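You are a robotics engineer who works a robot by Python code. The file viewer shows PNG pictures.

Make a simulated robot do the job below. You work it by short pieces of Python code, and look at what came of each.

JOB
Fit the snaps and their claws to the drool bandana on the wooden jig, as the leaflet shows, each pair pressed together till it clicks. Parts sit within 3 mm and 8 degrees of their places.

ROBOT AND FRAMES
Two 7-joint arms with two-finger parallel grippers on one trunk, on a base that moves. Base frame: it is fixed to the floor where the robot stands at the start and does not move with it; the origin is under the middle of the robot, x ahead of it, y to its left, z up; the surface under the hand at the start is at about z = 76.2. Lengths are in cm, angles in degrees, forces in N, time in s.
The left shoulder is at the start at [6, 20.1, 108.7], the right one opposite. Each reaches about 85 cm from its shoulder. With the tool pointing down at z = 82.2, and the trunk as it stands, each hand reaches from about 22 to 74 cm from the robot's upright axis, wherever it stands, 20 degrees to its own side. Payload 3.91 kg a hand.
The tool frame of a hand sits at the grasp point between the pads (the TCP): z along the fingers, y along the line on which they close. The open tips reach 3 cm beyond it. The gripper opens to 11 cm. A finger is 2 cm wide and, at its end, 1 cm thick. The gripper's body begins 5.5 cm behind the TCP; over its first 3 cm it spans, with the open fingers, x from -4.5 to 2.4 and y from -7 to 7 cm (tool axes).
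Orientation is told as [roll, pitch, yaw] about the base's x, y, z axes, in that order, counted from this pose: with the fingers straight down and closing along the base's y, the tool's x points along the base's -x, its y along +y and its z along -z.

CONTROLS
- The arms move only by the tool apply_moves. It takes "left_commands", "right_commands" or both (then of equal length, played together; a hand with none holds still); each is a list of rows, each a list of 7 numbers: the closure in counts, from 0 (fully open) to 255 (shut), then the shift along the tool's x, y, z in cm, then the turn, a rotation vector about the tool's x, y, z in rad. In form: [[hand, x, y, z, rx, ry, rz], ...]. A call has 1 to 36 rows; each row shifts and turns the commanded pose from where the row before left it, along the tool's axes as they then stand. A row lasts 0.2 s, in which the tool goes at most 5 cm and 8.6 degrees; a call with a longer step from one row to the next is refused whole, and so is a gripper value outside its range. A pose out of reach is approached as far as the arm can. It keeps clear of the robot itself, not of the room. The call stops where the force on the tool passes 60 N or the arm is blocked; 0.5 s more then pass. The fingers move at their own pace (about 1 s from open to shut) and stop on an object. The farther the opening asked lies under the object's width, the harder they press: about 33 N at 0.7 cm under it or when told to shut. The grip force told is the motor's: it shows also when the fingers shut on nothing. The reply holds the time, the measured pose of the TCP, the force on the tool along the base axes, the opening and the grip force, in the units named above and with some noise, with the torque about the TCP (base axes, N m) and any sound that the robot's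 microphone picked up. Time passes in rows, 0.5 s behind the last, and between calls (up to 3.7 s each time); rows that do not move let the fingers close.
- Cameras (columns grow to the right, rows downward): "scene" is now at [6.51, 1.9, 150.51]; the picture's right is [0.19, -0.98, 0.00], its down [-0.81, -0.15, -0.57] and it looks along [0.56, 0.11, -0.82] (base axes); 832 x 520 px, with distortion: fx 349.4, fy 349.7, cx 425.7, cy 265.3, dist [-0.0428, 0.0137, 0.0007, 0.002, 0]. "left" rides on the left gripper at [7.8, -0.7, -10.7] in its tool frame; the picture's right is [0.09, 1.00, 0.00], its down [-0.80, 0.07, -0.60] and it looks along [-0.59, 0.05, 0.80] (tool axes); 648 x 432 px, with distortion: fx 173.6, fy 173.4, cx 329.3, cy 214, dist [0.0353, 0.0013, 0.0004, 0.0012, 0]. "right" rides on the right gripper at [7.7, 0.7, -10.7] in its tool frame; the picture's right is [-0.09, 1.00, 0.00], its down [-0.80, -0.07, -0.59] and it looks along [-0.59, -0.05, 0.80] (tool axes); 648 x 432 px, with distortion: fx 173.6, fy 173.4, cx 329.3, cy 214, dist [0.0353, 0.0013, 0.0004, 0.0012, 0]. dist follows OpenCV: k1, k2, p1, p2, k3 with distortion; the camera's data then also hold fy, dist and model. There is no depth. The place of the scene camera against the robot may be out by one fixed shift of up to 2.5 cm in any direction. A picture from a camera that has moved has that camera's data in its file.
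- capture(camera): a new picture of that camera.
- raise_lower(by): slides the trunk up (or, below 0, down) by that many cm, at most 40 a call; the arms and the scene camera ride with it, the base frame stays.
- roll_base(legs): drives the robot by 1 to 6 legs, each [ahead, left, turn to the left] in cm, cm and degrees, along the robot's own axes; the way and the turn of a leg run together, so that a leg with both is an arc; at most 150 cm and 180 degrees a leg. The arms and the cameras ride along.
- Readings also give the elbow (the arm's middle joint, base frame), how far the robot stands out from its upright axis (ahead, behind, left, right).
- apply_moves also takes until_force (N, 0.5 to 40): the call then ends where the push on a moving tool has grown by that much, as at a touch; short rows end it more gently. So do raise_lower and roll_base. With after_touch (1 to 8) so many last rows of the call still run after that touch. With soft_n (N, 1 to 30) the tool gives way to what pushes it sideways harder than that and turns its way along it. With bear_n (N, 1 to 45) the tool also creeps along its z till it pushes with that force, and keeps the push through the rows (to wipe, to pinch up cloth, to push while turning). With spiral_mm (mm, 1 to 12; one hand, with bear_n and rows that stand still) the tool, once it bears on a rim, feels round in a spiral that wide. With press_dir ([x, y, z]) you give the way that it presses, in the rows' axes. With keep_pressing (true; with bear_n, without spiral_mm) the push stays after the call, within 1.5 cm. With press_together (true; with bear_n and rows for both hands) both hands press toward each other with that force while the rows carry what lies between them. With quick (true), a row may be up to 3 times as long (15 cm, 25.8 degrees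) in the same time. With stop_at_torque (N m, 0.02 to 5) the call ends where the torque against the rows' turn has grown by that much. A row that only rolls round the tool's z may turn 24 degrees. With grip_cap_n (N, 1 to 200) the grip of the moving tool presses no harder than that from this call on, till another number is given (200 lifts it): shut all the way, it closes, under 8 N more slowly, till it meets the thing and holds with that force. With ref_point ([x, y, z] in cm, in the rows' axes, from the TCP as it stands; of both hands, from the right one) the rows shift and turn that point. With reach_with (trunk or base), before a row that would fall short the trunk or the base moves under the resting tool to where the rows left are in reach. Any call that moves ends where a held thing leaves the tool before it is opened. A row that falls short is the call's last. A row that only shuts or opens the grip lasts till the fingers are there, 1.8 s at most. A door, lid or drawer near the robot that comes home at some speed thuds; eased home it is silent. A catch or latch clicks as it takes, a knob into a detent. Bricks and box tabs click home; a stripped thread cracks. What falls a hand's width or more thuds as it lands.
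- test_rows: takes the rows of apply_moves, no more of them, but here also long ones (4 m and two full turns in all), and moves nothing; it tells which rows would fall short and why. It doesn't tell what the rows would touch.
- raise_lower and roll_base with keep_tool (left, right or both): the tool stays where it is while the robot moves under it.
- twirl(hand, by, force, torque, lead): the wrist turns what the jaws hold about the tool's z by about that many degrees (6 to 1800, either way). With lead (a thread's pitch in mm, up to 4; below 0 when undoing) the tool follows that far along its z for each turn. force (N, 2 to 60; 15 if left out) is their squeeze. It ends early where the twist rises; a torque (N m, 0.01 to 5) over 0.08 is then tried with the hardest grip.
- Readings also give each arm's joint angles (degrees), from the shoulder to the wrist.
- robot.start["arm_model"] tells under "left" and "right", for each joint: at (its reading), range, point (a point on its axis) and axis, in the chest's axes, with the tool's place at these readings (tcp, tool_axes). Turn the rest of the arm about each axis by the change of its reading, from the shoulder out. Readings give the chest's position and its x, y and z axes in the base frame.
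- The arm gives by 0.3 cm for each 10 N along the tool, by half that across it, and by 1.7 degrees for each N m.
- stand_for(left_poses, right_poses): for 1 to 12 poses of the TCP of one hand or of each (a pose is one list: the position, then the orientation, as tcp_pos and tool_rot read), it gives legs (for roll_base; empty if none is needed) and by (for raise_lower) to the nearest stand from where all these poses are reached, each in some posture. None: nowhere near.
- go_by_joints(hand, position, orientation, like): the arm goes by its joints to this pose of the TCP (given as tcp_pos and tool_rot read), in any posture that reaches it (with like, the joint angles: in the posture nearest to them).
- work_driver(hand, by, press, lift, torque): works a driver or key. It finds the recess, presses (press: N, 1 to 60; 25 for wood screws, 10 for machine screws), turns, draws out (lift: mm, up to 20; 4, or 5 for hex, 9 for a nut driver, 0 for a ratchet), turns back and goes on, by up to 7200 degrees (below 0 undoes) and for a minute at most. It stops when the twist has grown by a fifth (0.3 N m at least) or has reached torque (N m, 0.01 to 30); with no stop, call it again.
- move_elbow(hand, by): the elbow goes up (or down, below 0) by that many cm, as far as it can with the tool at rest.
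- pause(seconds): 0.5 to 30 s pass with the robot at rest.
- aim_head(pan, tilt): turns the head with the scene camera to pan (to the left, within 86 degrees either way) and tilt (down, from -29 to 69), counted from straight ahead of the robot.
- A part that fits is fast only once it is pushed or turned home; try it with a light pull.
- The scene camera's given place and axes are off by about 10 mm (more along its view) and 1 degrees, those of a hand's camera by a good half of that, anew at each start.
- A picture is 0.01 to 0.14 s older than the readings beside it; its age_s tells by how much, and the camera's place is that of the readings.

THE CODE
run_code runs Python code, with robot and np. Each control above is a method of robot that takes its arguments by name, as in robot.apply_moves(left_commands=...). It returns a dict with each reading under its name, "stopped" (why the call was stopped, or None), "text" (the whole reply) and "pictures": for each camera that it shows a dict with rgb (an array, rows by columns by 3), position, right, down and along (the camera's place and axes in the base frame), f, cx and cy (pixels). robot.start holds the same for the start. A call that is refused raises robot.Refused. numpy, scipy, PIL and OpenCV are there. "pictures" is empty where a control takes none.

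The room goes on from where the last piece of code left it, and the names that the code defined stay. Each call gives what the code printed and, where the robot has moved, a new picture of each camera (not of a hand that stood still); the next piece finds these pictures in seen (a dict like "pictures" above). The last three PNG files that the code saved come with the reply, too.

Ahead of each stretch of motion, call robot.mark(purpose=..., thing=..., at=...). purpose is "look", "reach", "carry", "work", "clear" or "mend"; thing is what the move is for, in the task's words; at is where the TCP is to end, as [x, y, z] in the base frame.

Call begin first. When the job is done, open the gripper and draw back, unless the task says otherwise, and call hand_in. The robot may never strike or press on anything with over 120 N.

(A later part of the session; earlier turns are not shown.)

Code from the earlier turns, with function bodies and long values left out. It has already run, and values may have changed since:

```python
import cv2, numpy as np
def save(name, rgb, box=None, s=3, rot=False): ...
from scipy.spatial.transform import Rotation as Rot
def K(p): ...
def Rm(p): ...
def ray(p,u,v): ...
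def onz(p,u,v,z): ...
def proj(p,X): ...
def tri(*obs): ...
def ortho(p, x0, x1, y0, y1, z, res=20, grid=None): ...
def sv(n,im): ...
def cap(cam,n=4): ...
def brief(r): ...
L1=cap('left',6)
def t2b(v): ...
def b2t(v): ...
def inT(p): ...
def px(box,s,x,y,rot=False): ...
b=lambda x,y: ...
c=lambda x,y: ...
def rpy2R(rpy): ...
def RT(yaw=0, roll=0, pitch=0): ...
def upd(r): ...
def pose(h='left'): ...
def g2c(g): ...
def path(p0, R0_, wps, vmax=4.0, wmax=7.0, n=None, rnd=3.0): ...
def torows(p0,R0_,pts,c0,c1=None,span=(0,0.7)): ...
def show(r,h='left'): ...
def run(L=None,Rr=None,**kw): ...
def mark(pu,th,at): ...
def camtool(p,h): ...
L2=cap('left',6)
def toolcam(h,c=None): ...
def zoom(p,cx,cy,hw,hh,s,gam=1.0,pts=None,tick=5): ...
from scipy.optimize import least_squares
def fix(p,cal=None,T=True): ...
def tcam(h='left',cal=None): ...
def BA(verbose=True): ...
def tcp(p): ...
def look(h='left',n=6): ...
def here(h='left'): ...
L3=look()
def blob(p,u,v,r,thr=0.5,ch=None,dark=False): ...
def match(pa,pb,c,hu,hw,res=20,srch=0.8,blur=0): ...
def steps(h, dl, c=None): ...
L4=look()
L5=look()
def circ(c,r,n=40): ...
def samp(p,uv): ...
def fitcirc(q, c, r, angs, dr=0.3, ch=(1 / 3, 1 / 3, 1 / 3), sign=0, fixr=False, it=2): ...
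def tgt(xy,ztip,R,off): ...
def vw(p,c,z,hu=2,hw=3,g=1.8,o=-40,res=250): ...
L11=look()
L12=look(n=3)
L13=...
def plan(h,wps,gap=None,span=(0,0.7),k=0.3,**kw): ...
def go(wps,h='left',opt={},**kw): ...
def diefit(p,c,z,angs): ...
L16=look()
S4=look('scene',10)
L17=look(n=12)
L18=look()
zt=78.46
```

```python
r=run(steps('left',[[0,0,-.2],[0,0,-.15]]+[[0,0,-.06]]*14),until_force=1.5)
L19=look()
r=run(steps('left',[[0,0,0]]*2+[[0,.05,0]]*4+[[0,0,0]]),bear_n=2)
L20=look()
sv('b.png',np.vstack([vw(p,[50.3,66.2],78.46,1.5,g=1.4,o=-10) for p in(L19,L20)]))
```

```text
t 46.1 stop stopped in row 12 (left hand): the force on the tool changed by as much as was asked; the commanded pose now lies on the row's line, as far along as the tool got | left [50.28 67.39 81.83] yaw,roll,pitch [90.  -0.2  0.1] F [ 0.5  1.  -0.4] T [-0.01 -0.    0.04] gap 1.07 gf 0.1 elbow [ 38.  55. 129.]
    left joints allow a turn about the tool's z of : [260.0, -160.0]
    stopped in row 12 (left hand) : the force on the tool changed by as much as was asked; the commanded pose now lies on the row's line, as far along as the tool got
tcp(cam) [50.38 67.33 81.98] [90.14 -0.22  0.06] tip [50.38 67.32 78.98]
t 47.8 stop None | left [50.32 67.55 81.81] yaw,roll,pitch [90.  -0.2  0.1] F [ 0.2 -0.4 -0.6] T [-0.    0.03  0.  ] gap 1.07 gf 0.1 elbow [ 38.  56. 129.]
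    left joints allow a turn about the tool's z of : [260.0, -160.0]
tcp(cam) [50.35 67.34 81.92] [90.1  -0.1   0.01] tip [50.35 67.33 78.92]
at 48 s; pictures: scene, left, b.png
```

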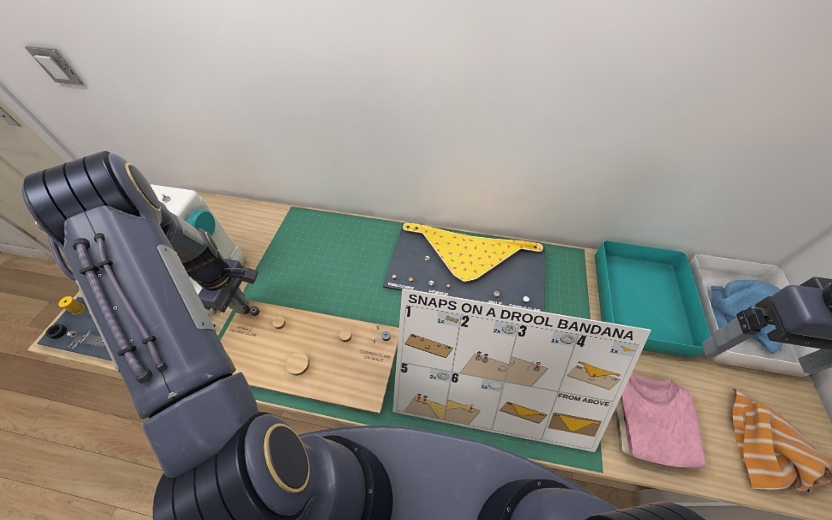

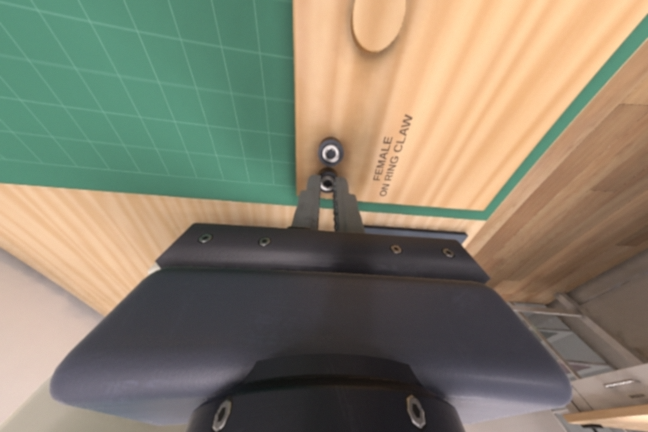

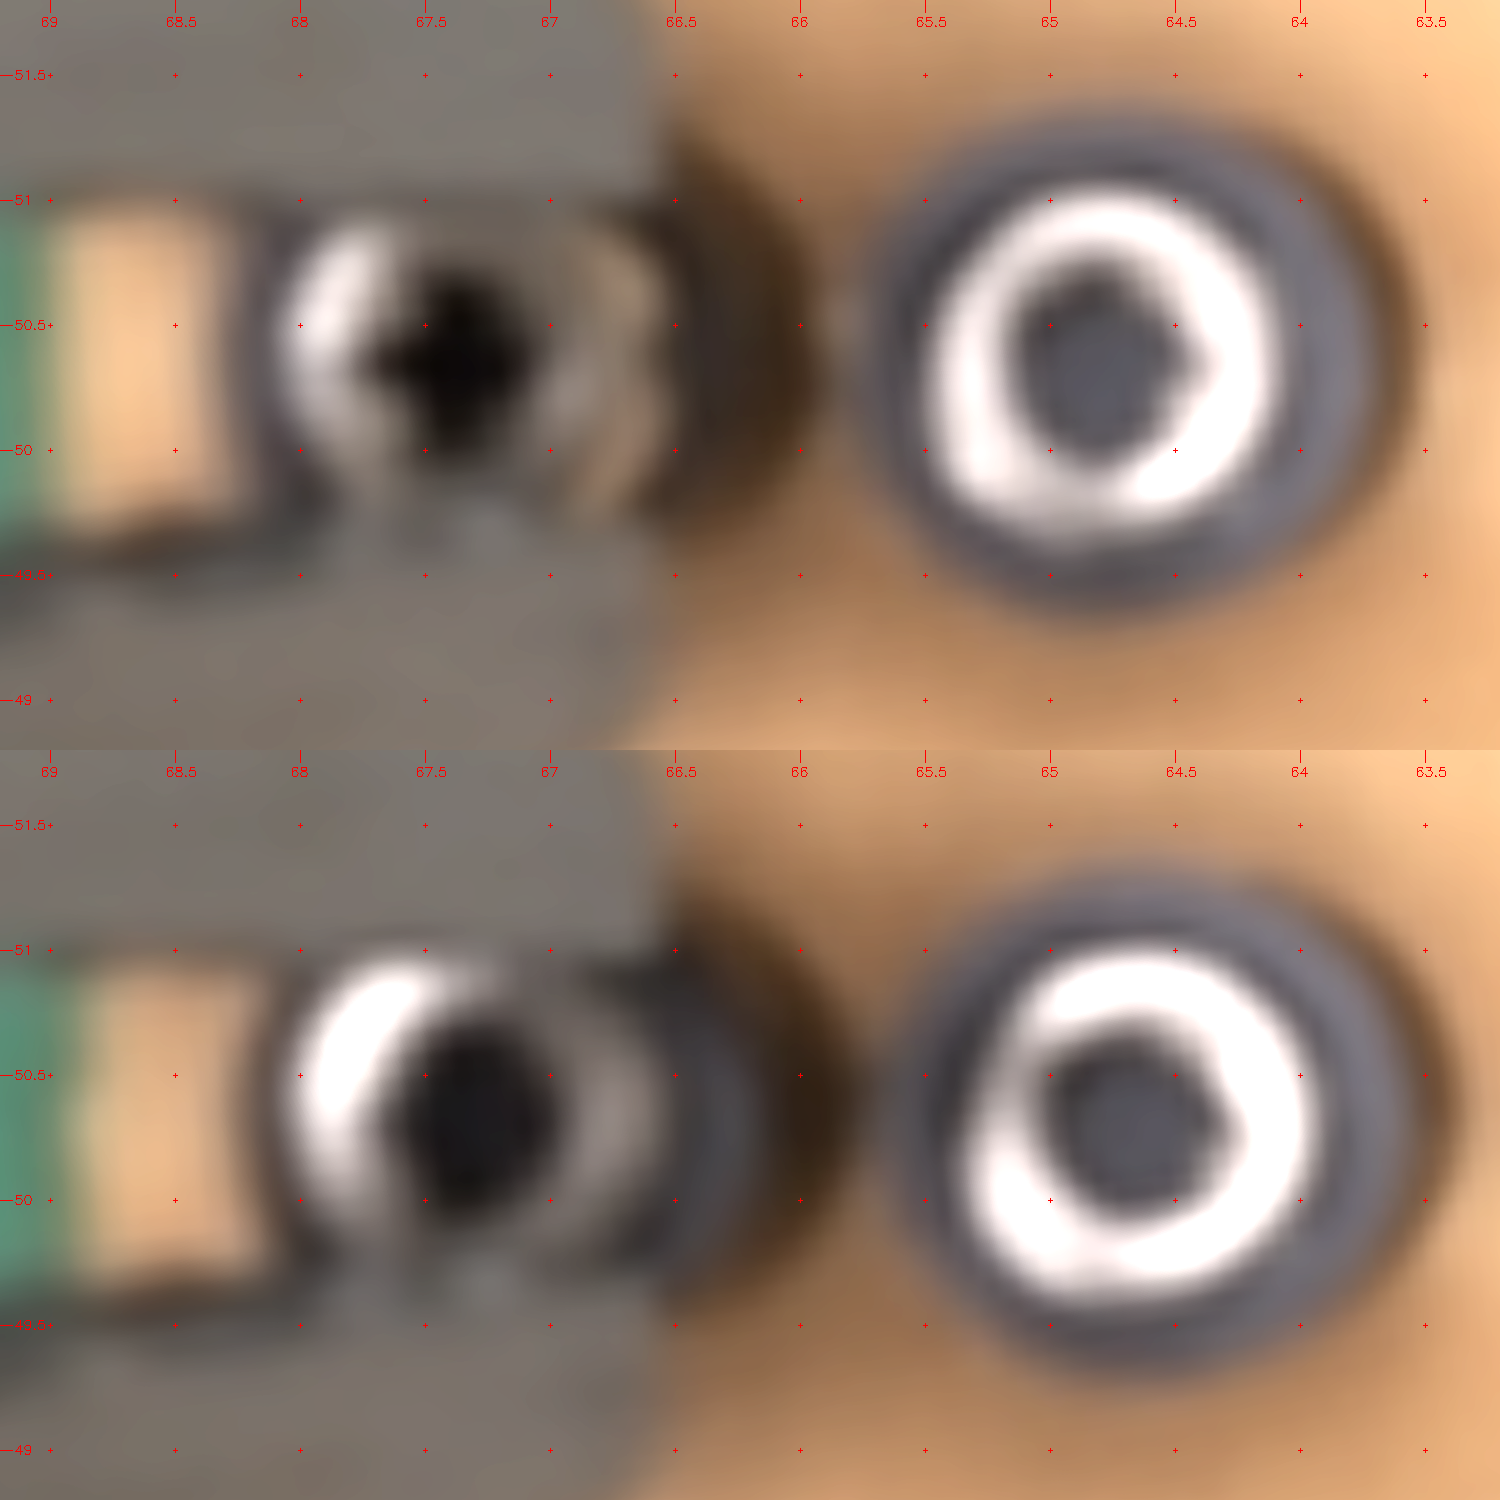

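```python
def RL(yaw,lean): return RT(yaw)@Rot.from_euler('y',-lean,degrees=True).as_matrix()
RM=RL(-100,3);print(RM.round(3))
T_=tgt([66.3,5.8],79.3,RM,[0,0])
mark('reach','male snap',T_-[0,0,1.4])
r=go([([50.4,67.2,86],RT(86)),([63,40,88],RT(-10)),(T_+[0,1,4],RM),(T_,RM)],rnd=5,gap=2.4,span=(.15,.6),wmax=7.5)
L21=look();S5=look('scene',8)
sv('a.png',np.hstack([zoom(S5,249,310,14,12,28),zoom(L21,327,180,24,21,16)]))
sv('b.png',vw(L21,[66.3,5.8],78.0,g=1.3,o=-10))
```

```text
[[ 0.173  0.985 -0.009]
 [ 0.983 -0.174 -0.052]
 [-0.052  0.    -0.999]]
t 54.7 stop None | left [66.32  6.02 82.15] yaw,roll,pitch [-99.9  -2.8   0.5] F [-0.  -0.6 -0.5] T [0.01 0.03 0.  ] gap 2.38 gf 0.0 elbow [ 49.  27. 120.]
    left joints allow a turn about the tool's z of : [120.0, -260.0]
tcp(cam) [66.35  6.06 82.24] [-100.02   -2.69    0.52] tip [66.32  5.92 79.24]
at 55 s; pictures: scene, left, a.png, b.png
```

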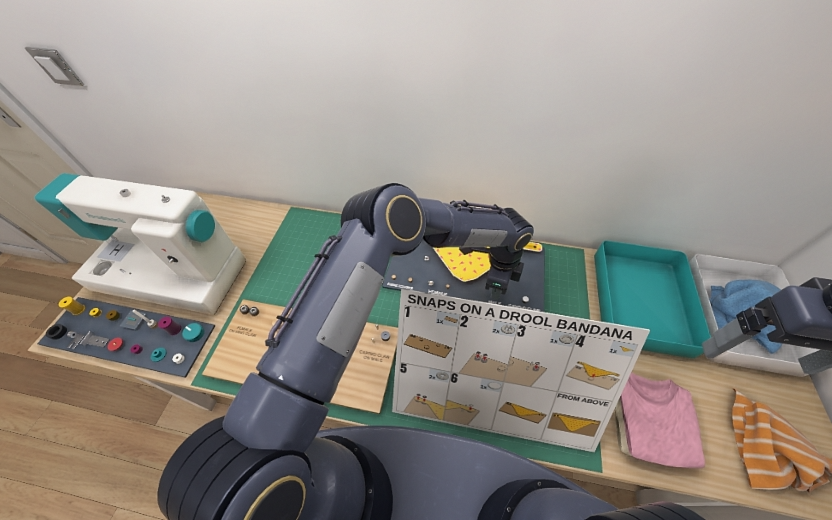

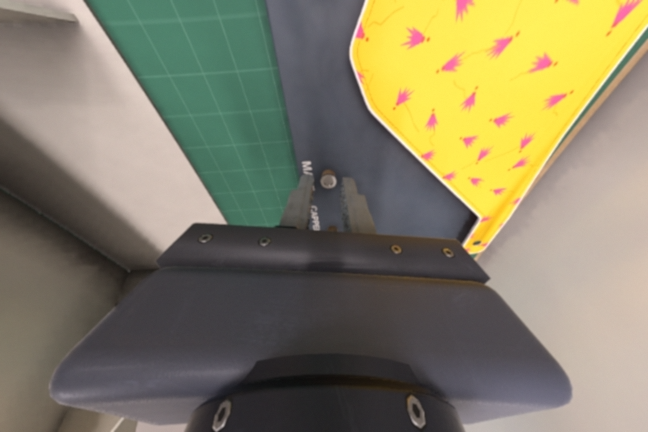

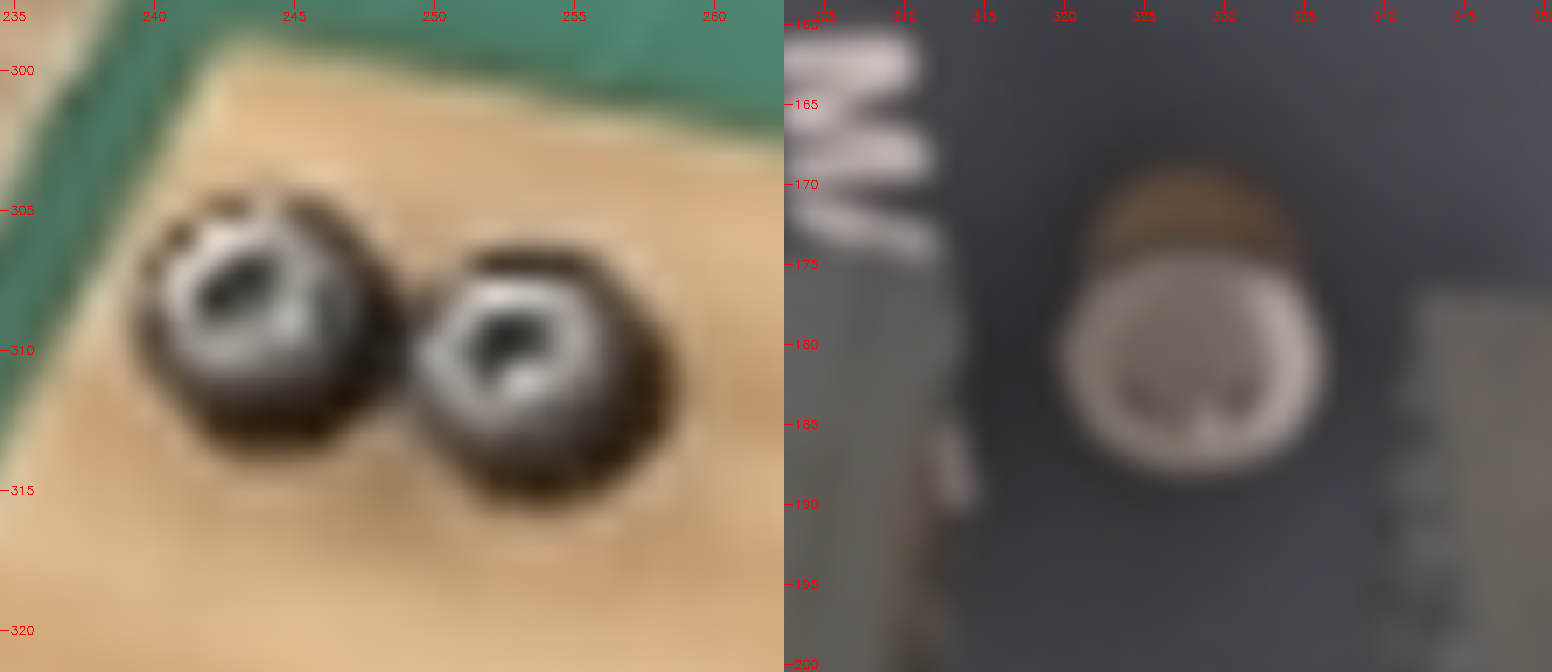

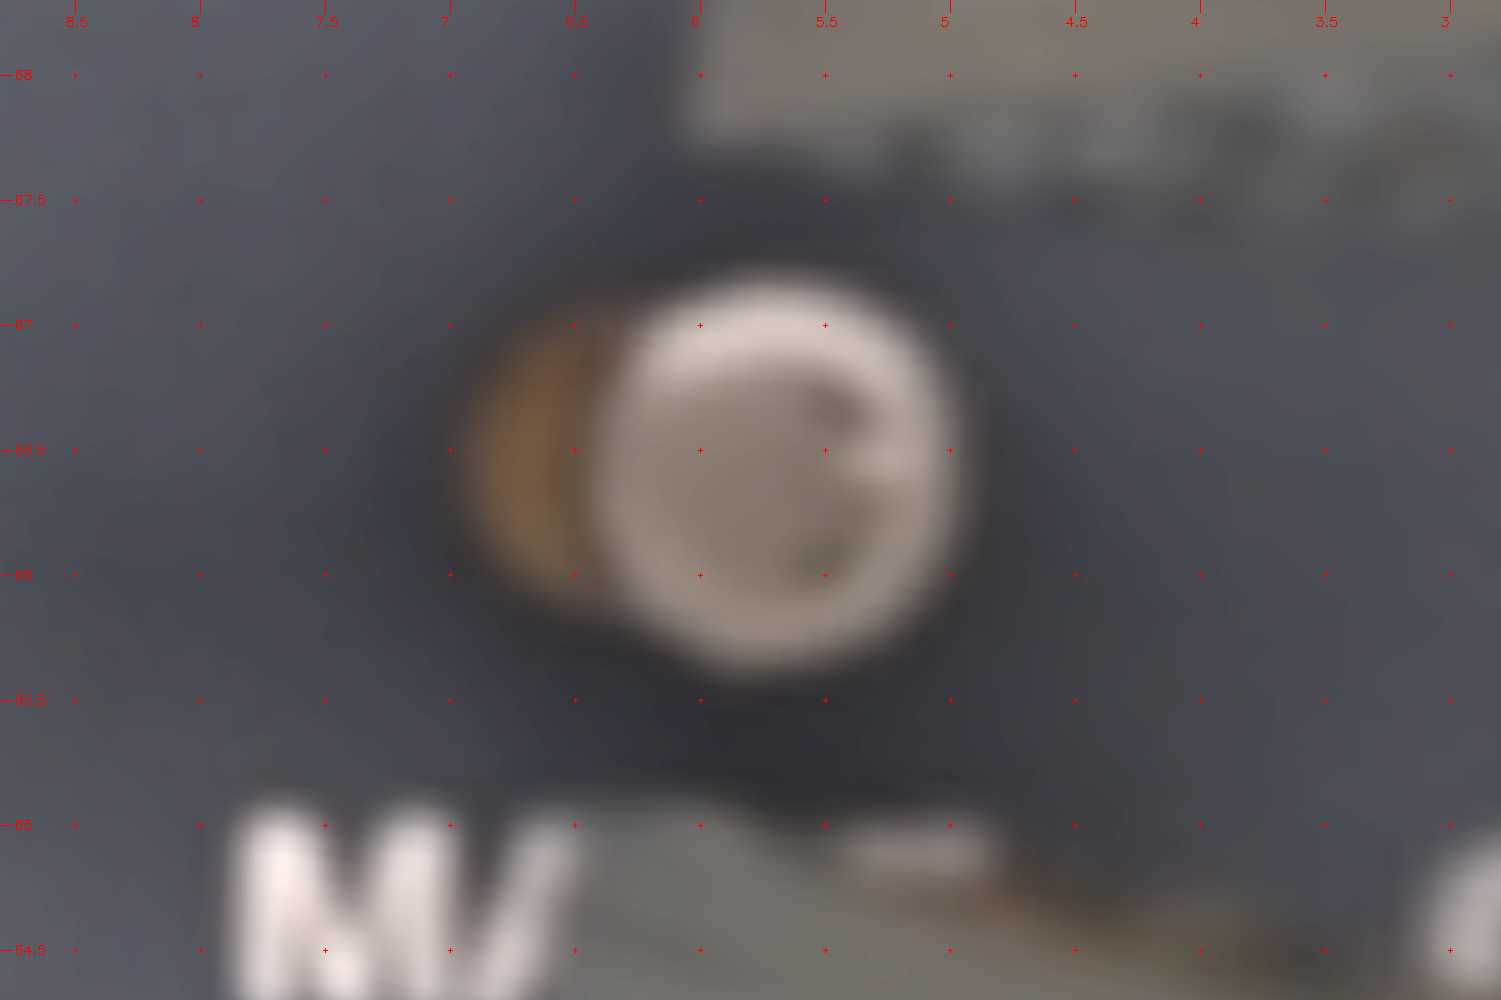

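```python
zm=tcp(L5)[0][2]-3.14;print(zm)
sv('a.png',np.vstack([vw(L5,[66.3,5.8],zm+1.2,1.5,2.5,g=1.6,o=-30),vw(L5,[66.3,5.8],zm,1.5,2.5,g=1.6,o=-30)]))
sv('b.png',np.vstack([vw(L5,[66.3,-1.6],zm+1.2,1.5,2.5,g=1.3,o=-30),vw(L5,[66.3,-1.6],zm,1.5,2.5,g=1.3,o=-30)]))
sv('c.png',np.vstack([vw(L5,[66.3,20.5],zm+.8,1.5,3.5,g=1.3,o=-30,res=200),vw(L5,[66.3,20.5],zm,1.5,3.5,g=1.3,o=-30,res=200),vw(L13,[66.3,20.5],tcp(L13)[0][2]-3.14+.8,1.5,3.5,g=1.3,o=-30,res=200)]))
print(fix(L5)['position'],fix(L21)['position'],fix(L13)['position'])
```

```text
76.78155607797942
[59.09133864 14.73828967 90.77514965] [67.13482337 13.57663233 92.71861702] [67.10748692 13.26918914 90.88885789]
at 55 s; pictures: a.png, b.png, c.png
```

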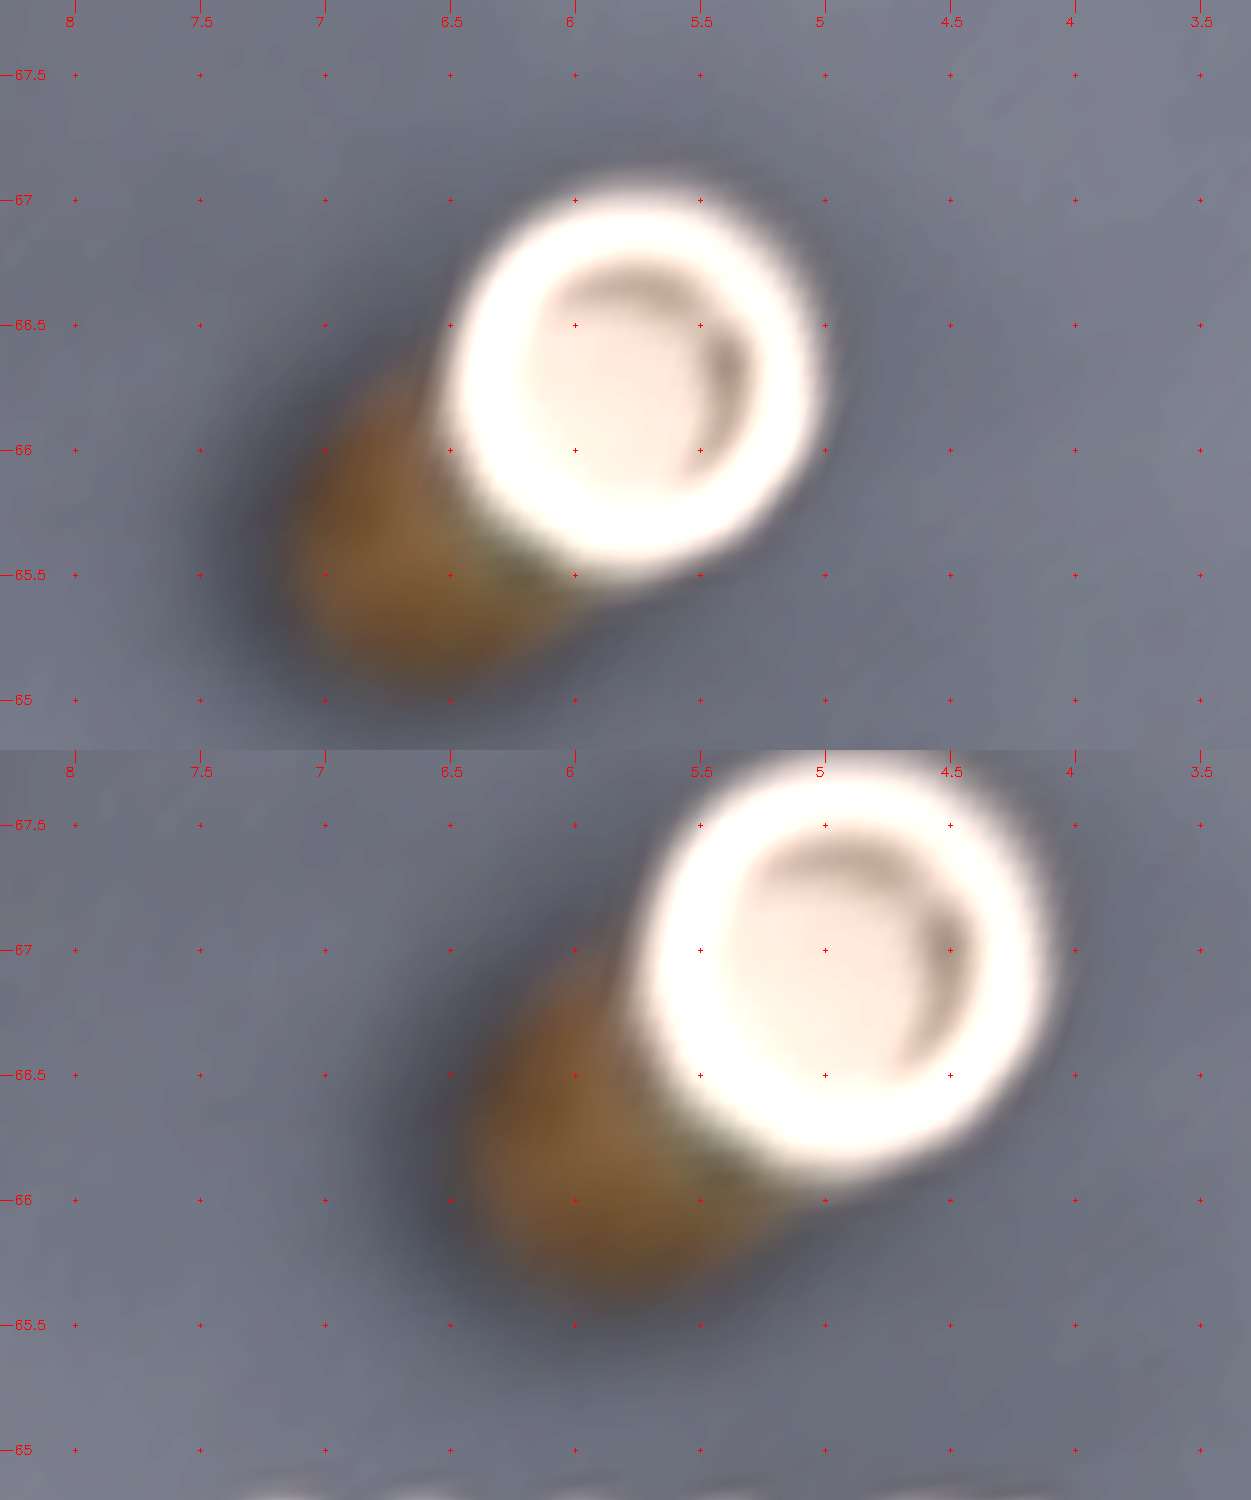

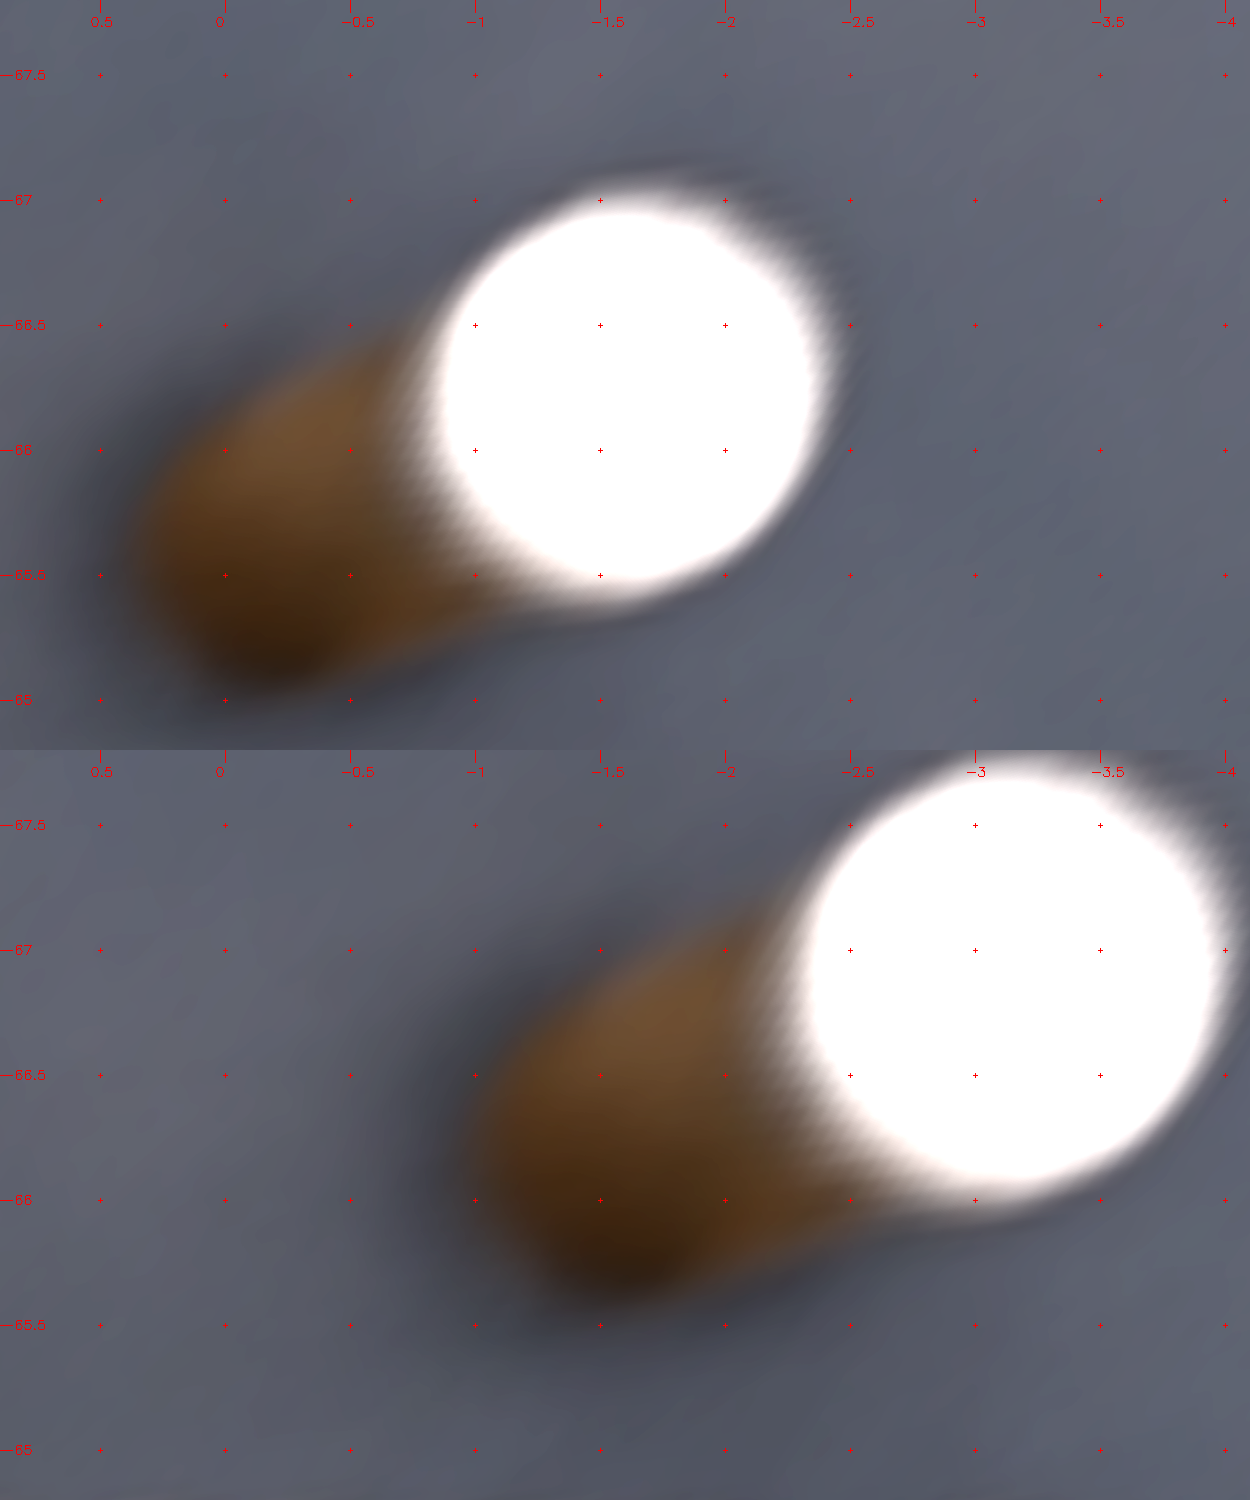

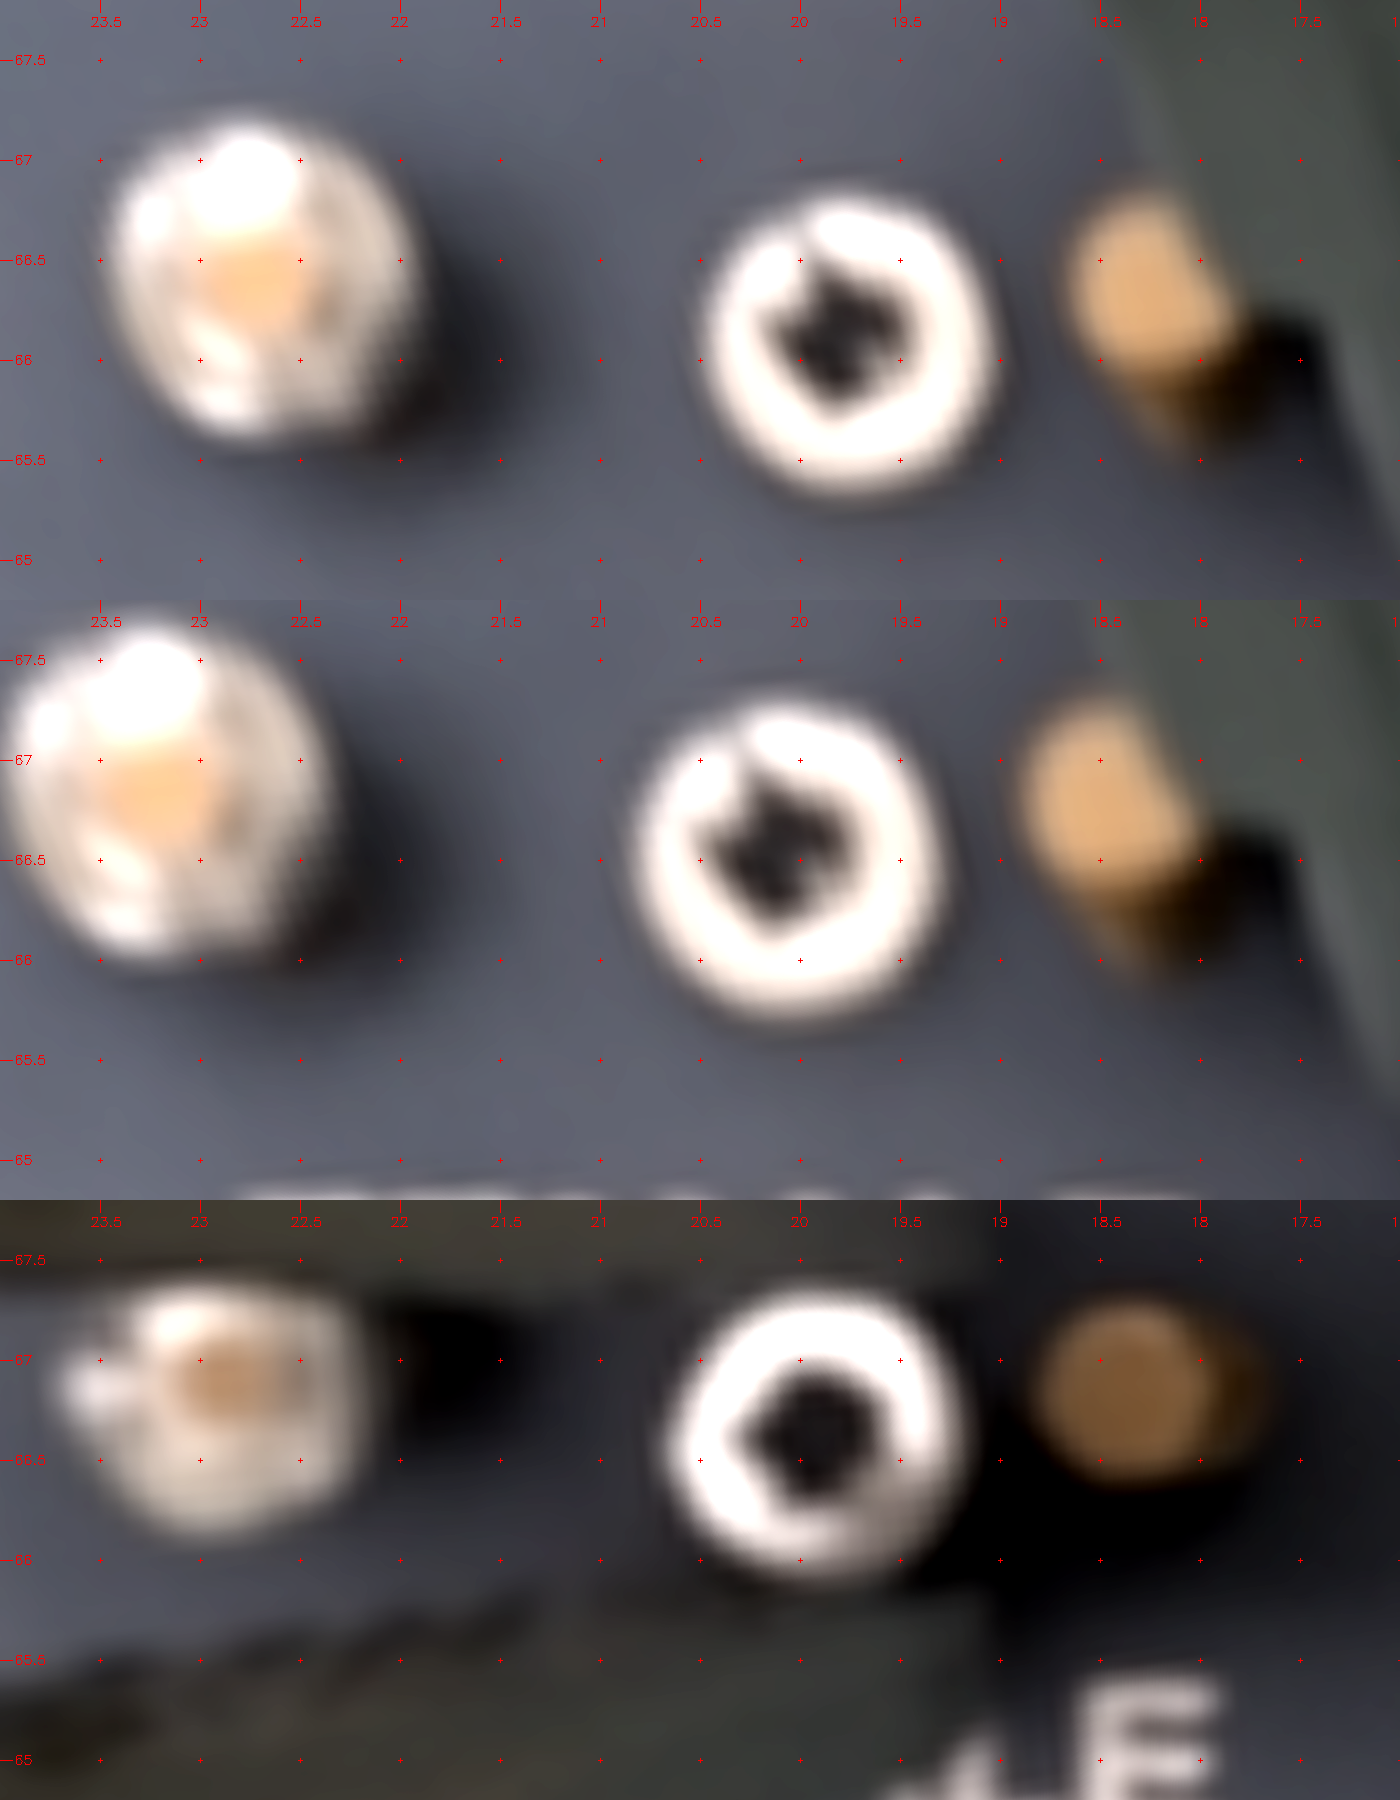

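```python
ZG=76.4
def gridpts(p,box,res=20):
    q=fix(p);u0,u1,w0,w1=box;a=ortho(q,u0,u1,w0,w1,ZG,res).astype(np.float32)
    m=((a[...,1]>a[...,0]+14)&(a[...,1]>a[...,2]+6)).astype(np.uint8);m=cv2.erode(m,np.ones((15,15),np.uint8))
    g=np.log(a.mean(2)+5);out=[]
    for ax in(0,1):
        s=cv2.GaussianBlur(g,(0,0),sigmaX=1.8 if ax else 7,sigmaY=7 if ax else 1.8)
        d=-(np.roll(s,3,ax)+np.roll(s,-3,ax)-2*s);dm,dp=np.roll(d,1,ax),np.roll(d,-1,ax)
        thr=.45*np.percentile(d[m>0],98.5);k=(d>dm)&(d>=dp)&(d>thr)&(m>0);i,j=np.nonzero(k)
        o=.5*(dm[k]-dp[k])/(dm[k]-2*d[k]+dp[k]);ii=i+(o if ax==0 else 0);jj=j+(o if ax else 0)
        X=np.c_[u1-ii/res,w1-jj/res,np.full(len(i),ZG)][::3];out.append(X-q['position'])
    return q['position'],out
def gridfit(p,box,g0=None,pitch=2.5):
    o,D=gridpts(p,box)
    best=None
    ph=[]
    for ax in(0,1):
        c=[(abs(np.exp(2j*np.pi*(D[ax][:,ax]+a*D[ax][:,1-ax])*s/pitch).mean()),s,a) for s in np.arange(.96,1.04,.004) for a in np.arange(-.02,.021,.005)];ph.append(max(c))
    s0=(ph[0][1]+ph[1][1])/2;y0=(ph[1][2]-ph[0][2])/2
    def pos(x,ax):
        d=Rot.from_rotvec(x[3:6]).apply(D[ax]);return d[:,ax]*(-x[2]/d[:,2])
    x0=np.array([0,0,(o[2]-ZG)*s0,0,0,y0])
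    for ax in(0,1):x0[ax]=-np.angle(np.exp(2j*np.pi*pos(x0,ax)/pitch).mean())*pitch/2/np.pi
    f=lambda x:np.r_[np.concatenate([((pos(x,ax)+x[ax]+pitch/2)%pitch-pitch/2)/.03 for ax in(0,1)])]
    s=least_squares(f,x0,loss='cauchy',x_scale=[1,1,1,.05,.05,.05]);x=s.x
    e=[(x[a]-o[a]+pitch/2)%pitch-pitch/2 for a in(0,1)]
    t,R=tcp(p);tip=Rot.from_rotvec(x[3:]).apply(t+R@[0,0,3]-o)
    print('n',len(s.fun),'med',np.median(abs(s.fun)).round(2),'phase',np.round(e,2),'grid z',(o[2]-x[2]).round(2),'rot',np.degrees(x[3:]).round(2),'tip over grid',(x[2]+tip[2]).round(2),'tip read',(t+R@[0,0,3])[2].round(2))
    return x
for n,p,box in (('L2',L2,(53,64,-10,45)),('L3',L3,(53,64,0,32)),('L4',L4,(53,64,0,32)),('L5',L5,(53,64,0,32)),('L11',L11,(53,64,8,30)),('L12',L12,(53,64,8,30)),('L13',L13,(53,64,8,30)),('L21',L21,(53,64,-4,18)),('L16',L16,(53,72,54,70)),('L17',L17,(53,75,45,70)),('L1',L1,(53,80,30,70))):
    print(n,end=' ');gridfit(p,box)
```

```text
L2 n 2876 med 0.28 phase [-0.66  0.85] grid z 75.87 rot [-0.   -0.18  0.28] tip over grid 11.17 tip read 87.02
L3 n 1341 med 0.2 phase [-0.56  0.88] grid z 75.89 rot [ 0.06 -0.09  0.21] tip over grid 2.37 tip read 78.24
L4 n 1307 med 0.2 phase [-0.61  0.92] grid z 75.9 rot [ 0.04 -0.2   0.28] tip over grid 1.12 tip read 77.0
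L5 n 1298 med 0.22 phase [-0.56  0.92] grid z 75.83 rot [ 0.1  -0.18  0.14] tip over grid 1.11 tip read 76.92
L11 n 764 med 0.12 phase [-0.56  0.78] grid z 75.96 rot [ 0.24 -0.09  0.21] tip over grid 2.33 tip read 78.26
L12 n 672 med 0.1 phase [-0.56  0.83] grid z 75.88 rot [ 0.37 -0.01  0.22] tip over grid 1.16 tip read 76.99
L13 n 773 med 0.08 phase [-0.64  0.69] grid z 75.95 rot [ 0.34 -0.09  0.27] tip over grid 1.17 tip read 77.08
L21 n 792 med 0.12 phase [-0.53  1.02] grid z 75.83 rot [-0.13 -0.47  0.29] tip over grid 3.42 tip read 79.24
L16 n 1273 med 0.2 phase [-0.74  0.8 ] grid z 76.01 rot [0.04 0.06 0.28] tip over grid 2.68 tip read 78.68
L17 n 2006 med 0.35 phase [-0.68  0.89] grid z 75.87 rot [0.03 0.17 0.51] tip over grid 7.03 tip read 82.91
L1 n 4273 med 1.69 phase [-0.72  0.83] grid z 75.9 rot [ 0.  -0.1  0.2] tip over grid 28.16 tip read 104.05
at 55 s; pictures: none, as the robot has not moved
```

```python
r=run(steps('left',[[.04,-.1,-.35],[.04,-.1,-.45],[0,0,-.33],[0,0,-.15]]))
L22=look();gridfit(L22,(53,64,-4,18))
t,R=tcp(L22);sv('b.png',vw(L22,[66.3,5.8],t[2]-3+.08,g=1.5,o=-10))
```

```text
t 55.8 stop None | left [66.44  5.92 80.87] yaw,roll,pitch [-100.2   -2.6    0.3] F [-0.1 -0.  -0.6] T [ 0.   -0.03  0.03] gap 2.38 gf 0.0 elbow [ 49.  27. 119.]
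    left joints allow a turn about the tool's z of : [120.0, -260.0]
tcp(cam) [66.46  6.05 80.98] [-99.98  -2.68   0.34] tip [66.44  5.91 77.98]
n 706 med 0.11 phase [-0.5   0.92] grid z 75.82 rot [-0.15 -0.25  0.31] tip over grid 2.18 tip read 77.98
at 56 s; pictures: scene, left, b.png
```

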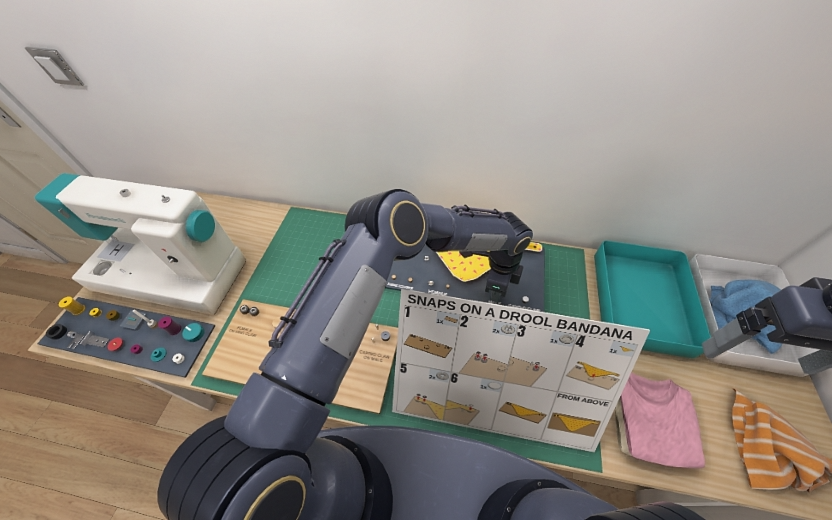

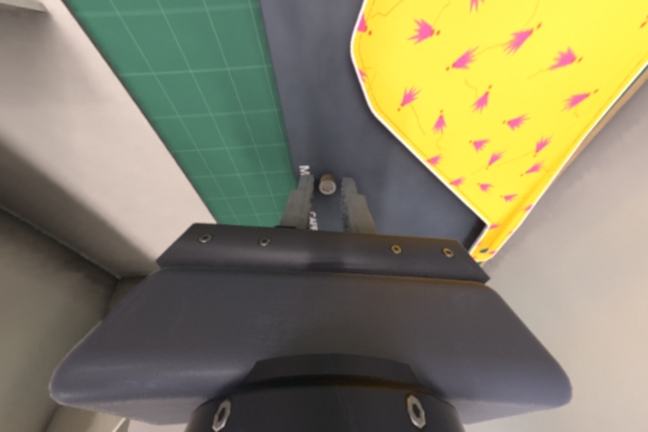

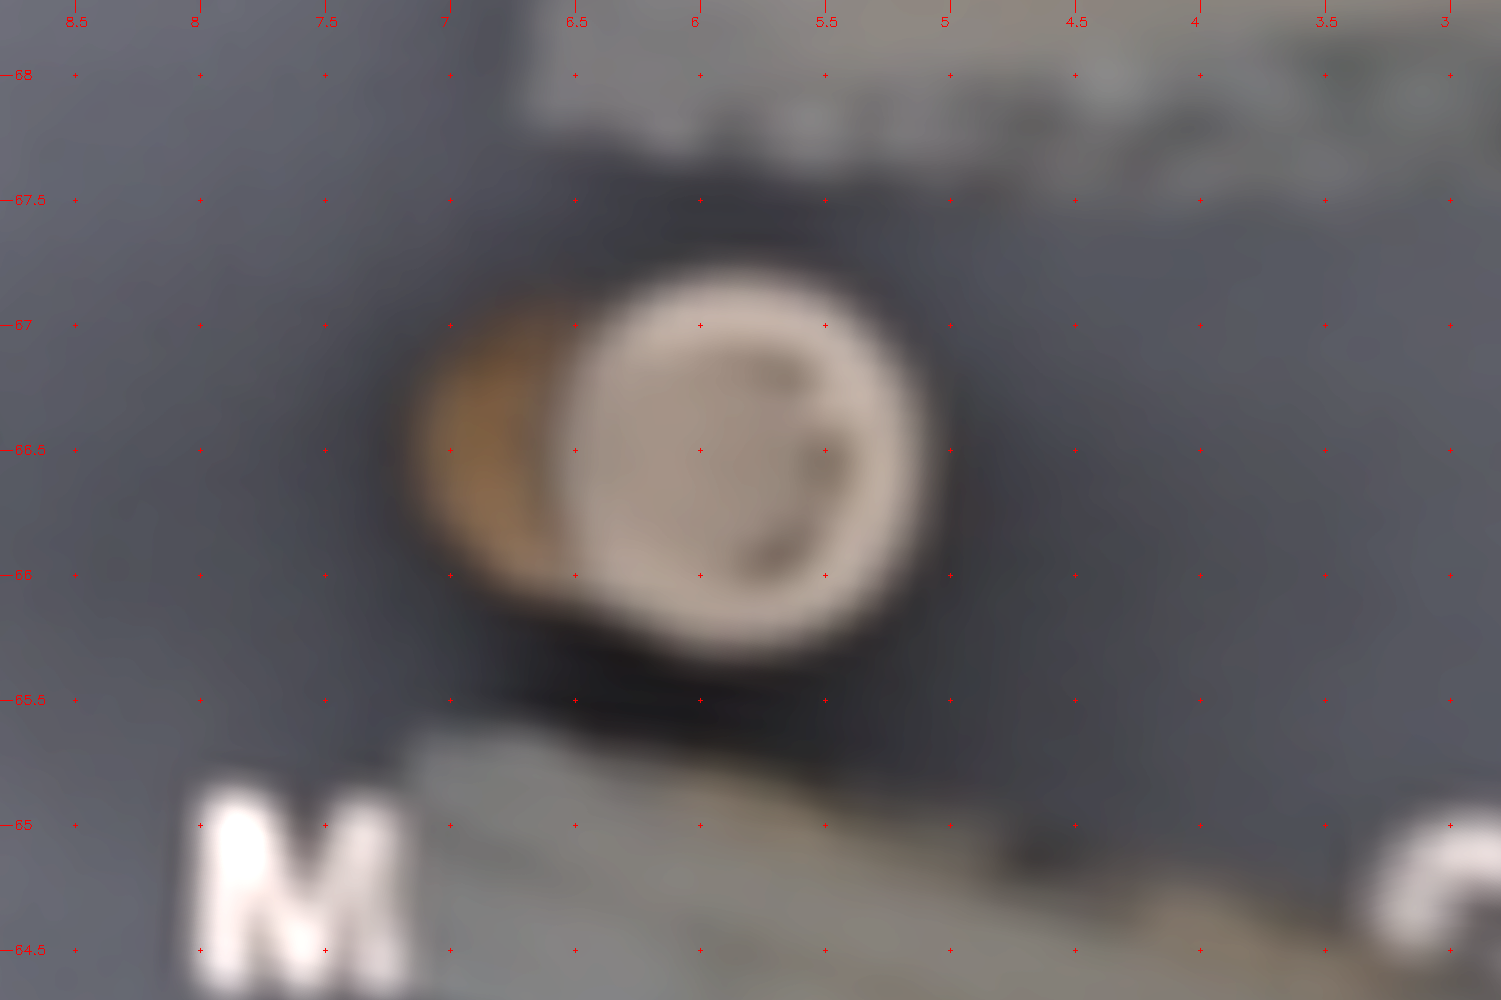

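```python
r=run(steps('left',[[0,-.03,-.08]])+[[255,0,0,0,0,0,0]],grip_cap_n=14)
L23=look();gridfit(L23,(53,64,-4,18))
def tv(p,z=3.0,g=1.5,o=-10,h=1.6,res=220):
    q=tcam();q['rgb']=p['rgb'];F=np.diag([-1.,1,-1])
    for k in('position','right','down','along'):q[k]=F@q[k]
    a=ortho(q,-h,h,-h,h,-z,res,.5);return np.clip(a.astype(float)*g+o,0,255).astype(np.uint8)
sv('b.png',np.hstack([tv(L22,2.95),tv(L23,2.9)]))
```

```text
t 57.1 stop None | left [66.45  5.88 80.88] yaw,roll,pitch [-100.    -3.1    0.4] F [ 0.2  0.1 -1.4] T [ 0.03 -0.02  0.02] gap 1.4 gf 13.1 elbow [ 49.  27. 118.]
    left joints allow a turn about the tool's z of : [120.0, -250.0]
tcp(cam) [66.45  6.   80.86] [-100.01   -2.98    0.61] tip [66.42  5.84 77.86]
n 726 med 0.13 phase [-0.54  1.03] grid z 75.85 rot [-0.15 -0.37  0.39] tip over grid 2.02 tip read 77.86
at 57 s; pictures: scene, left, b.png
```

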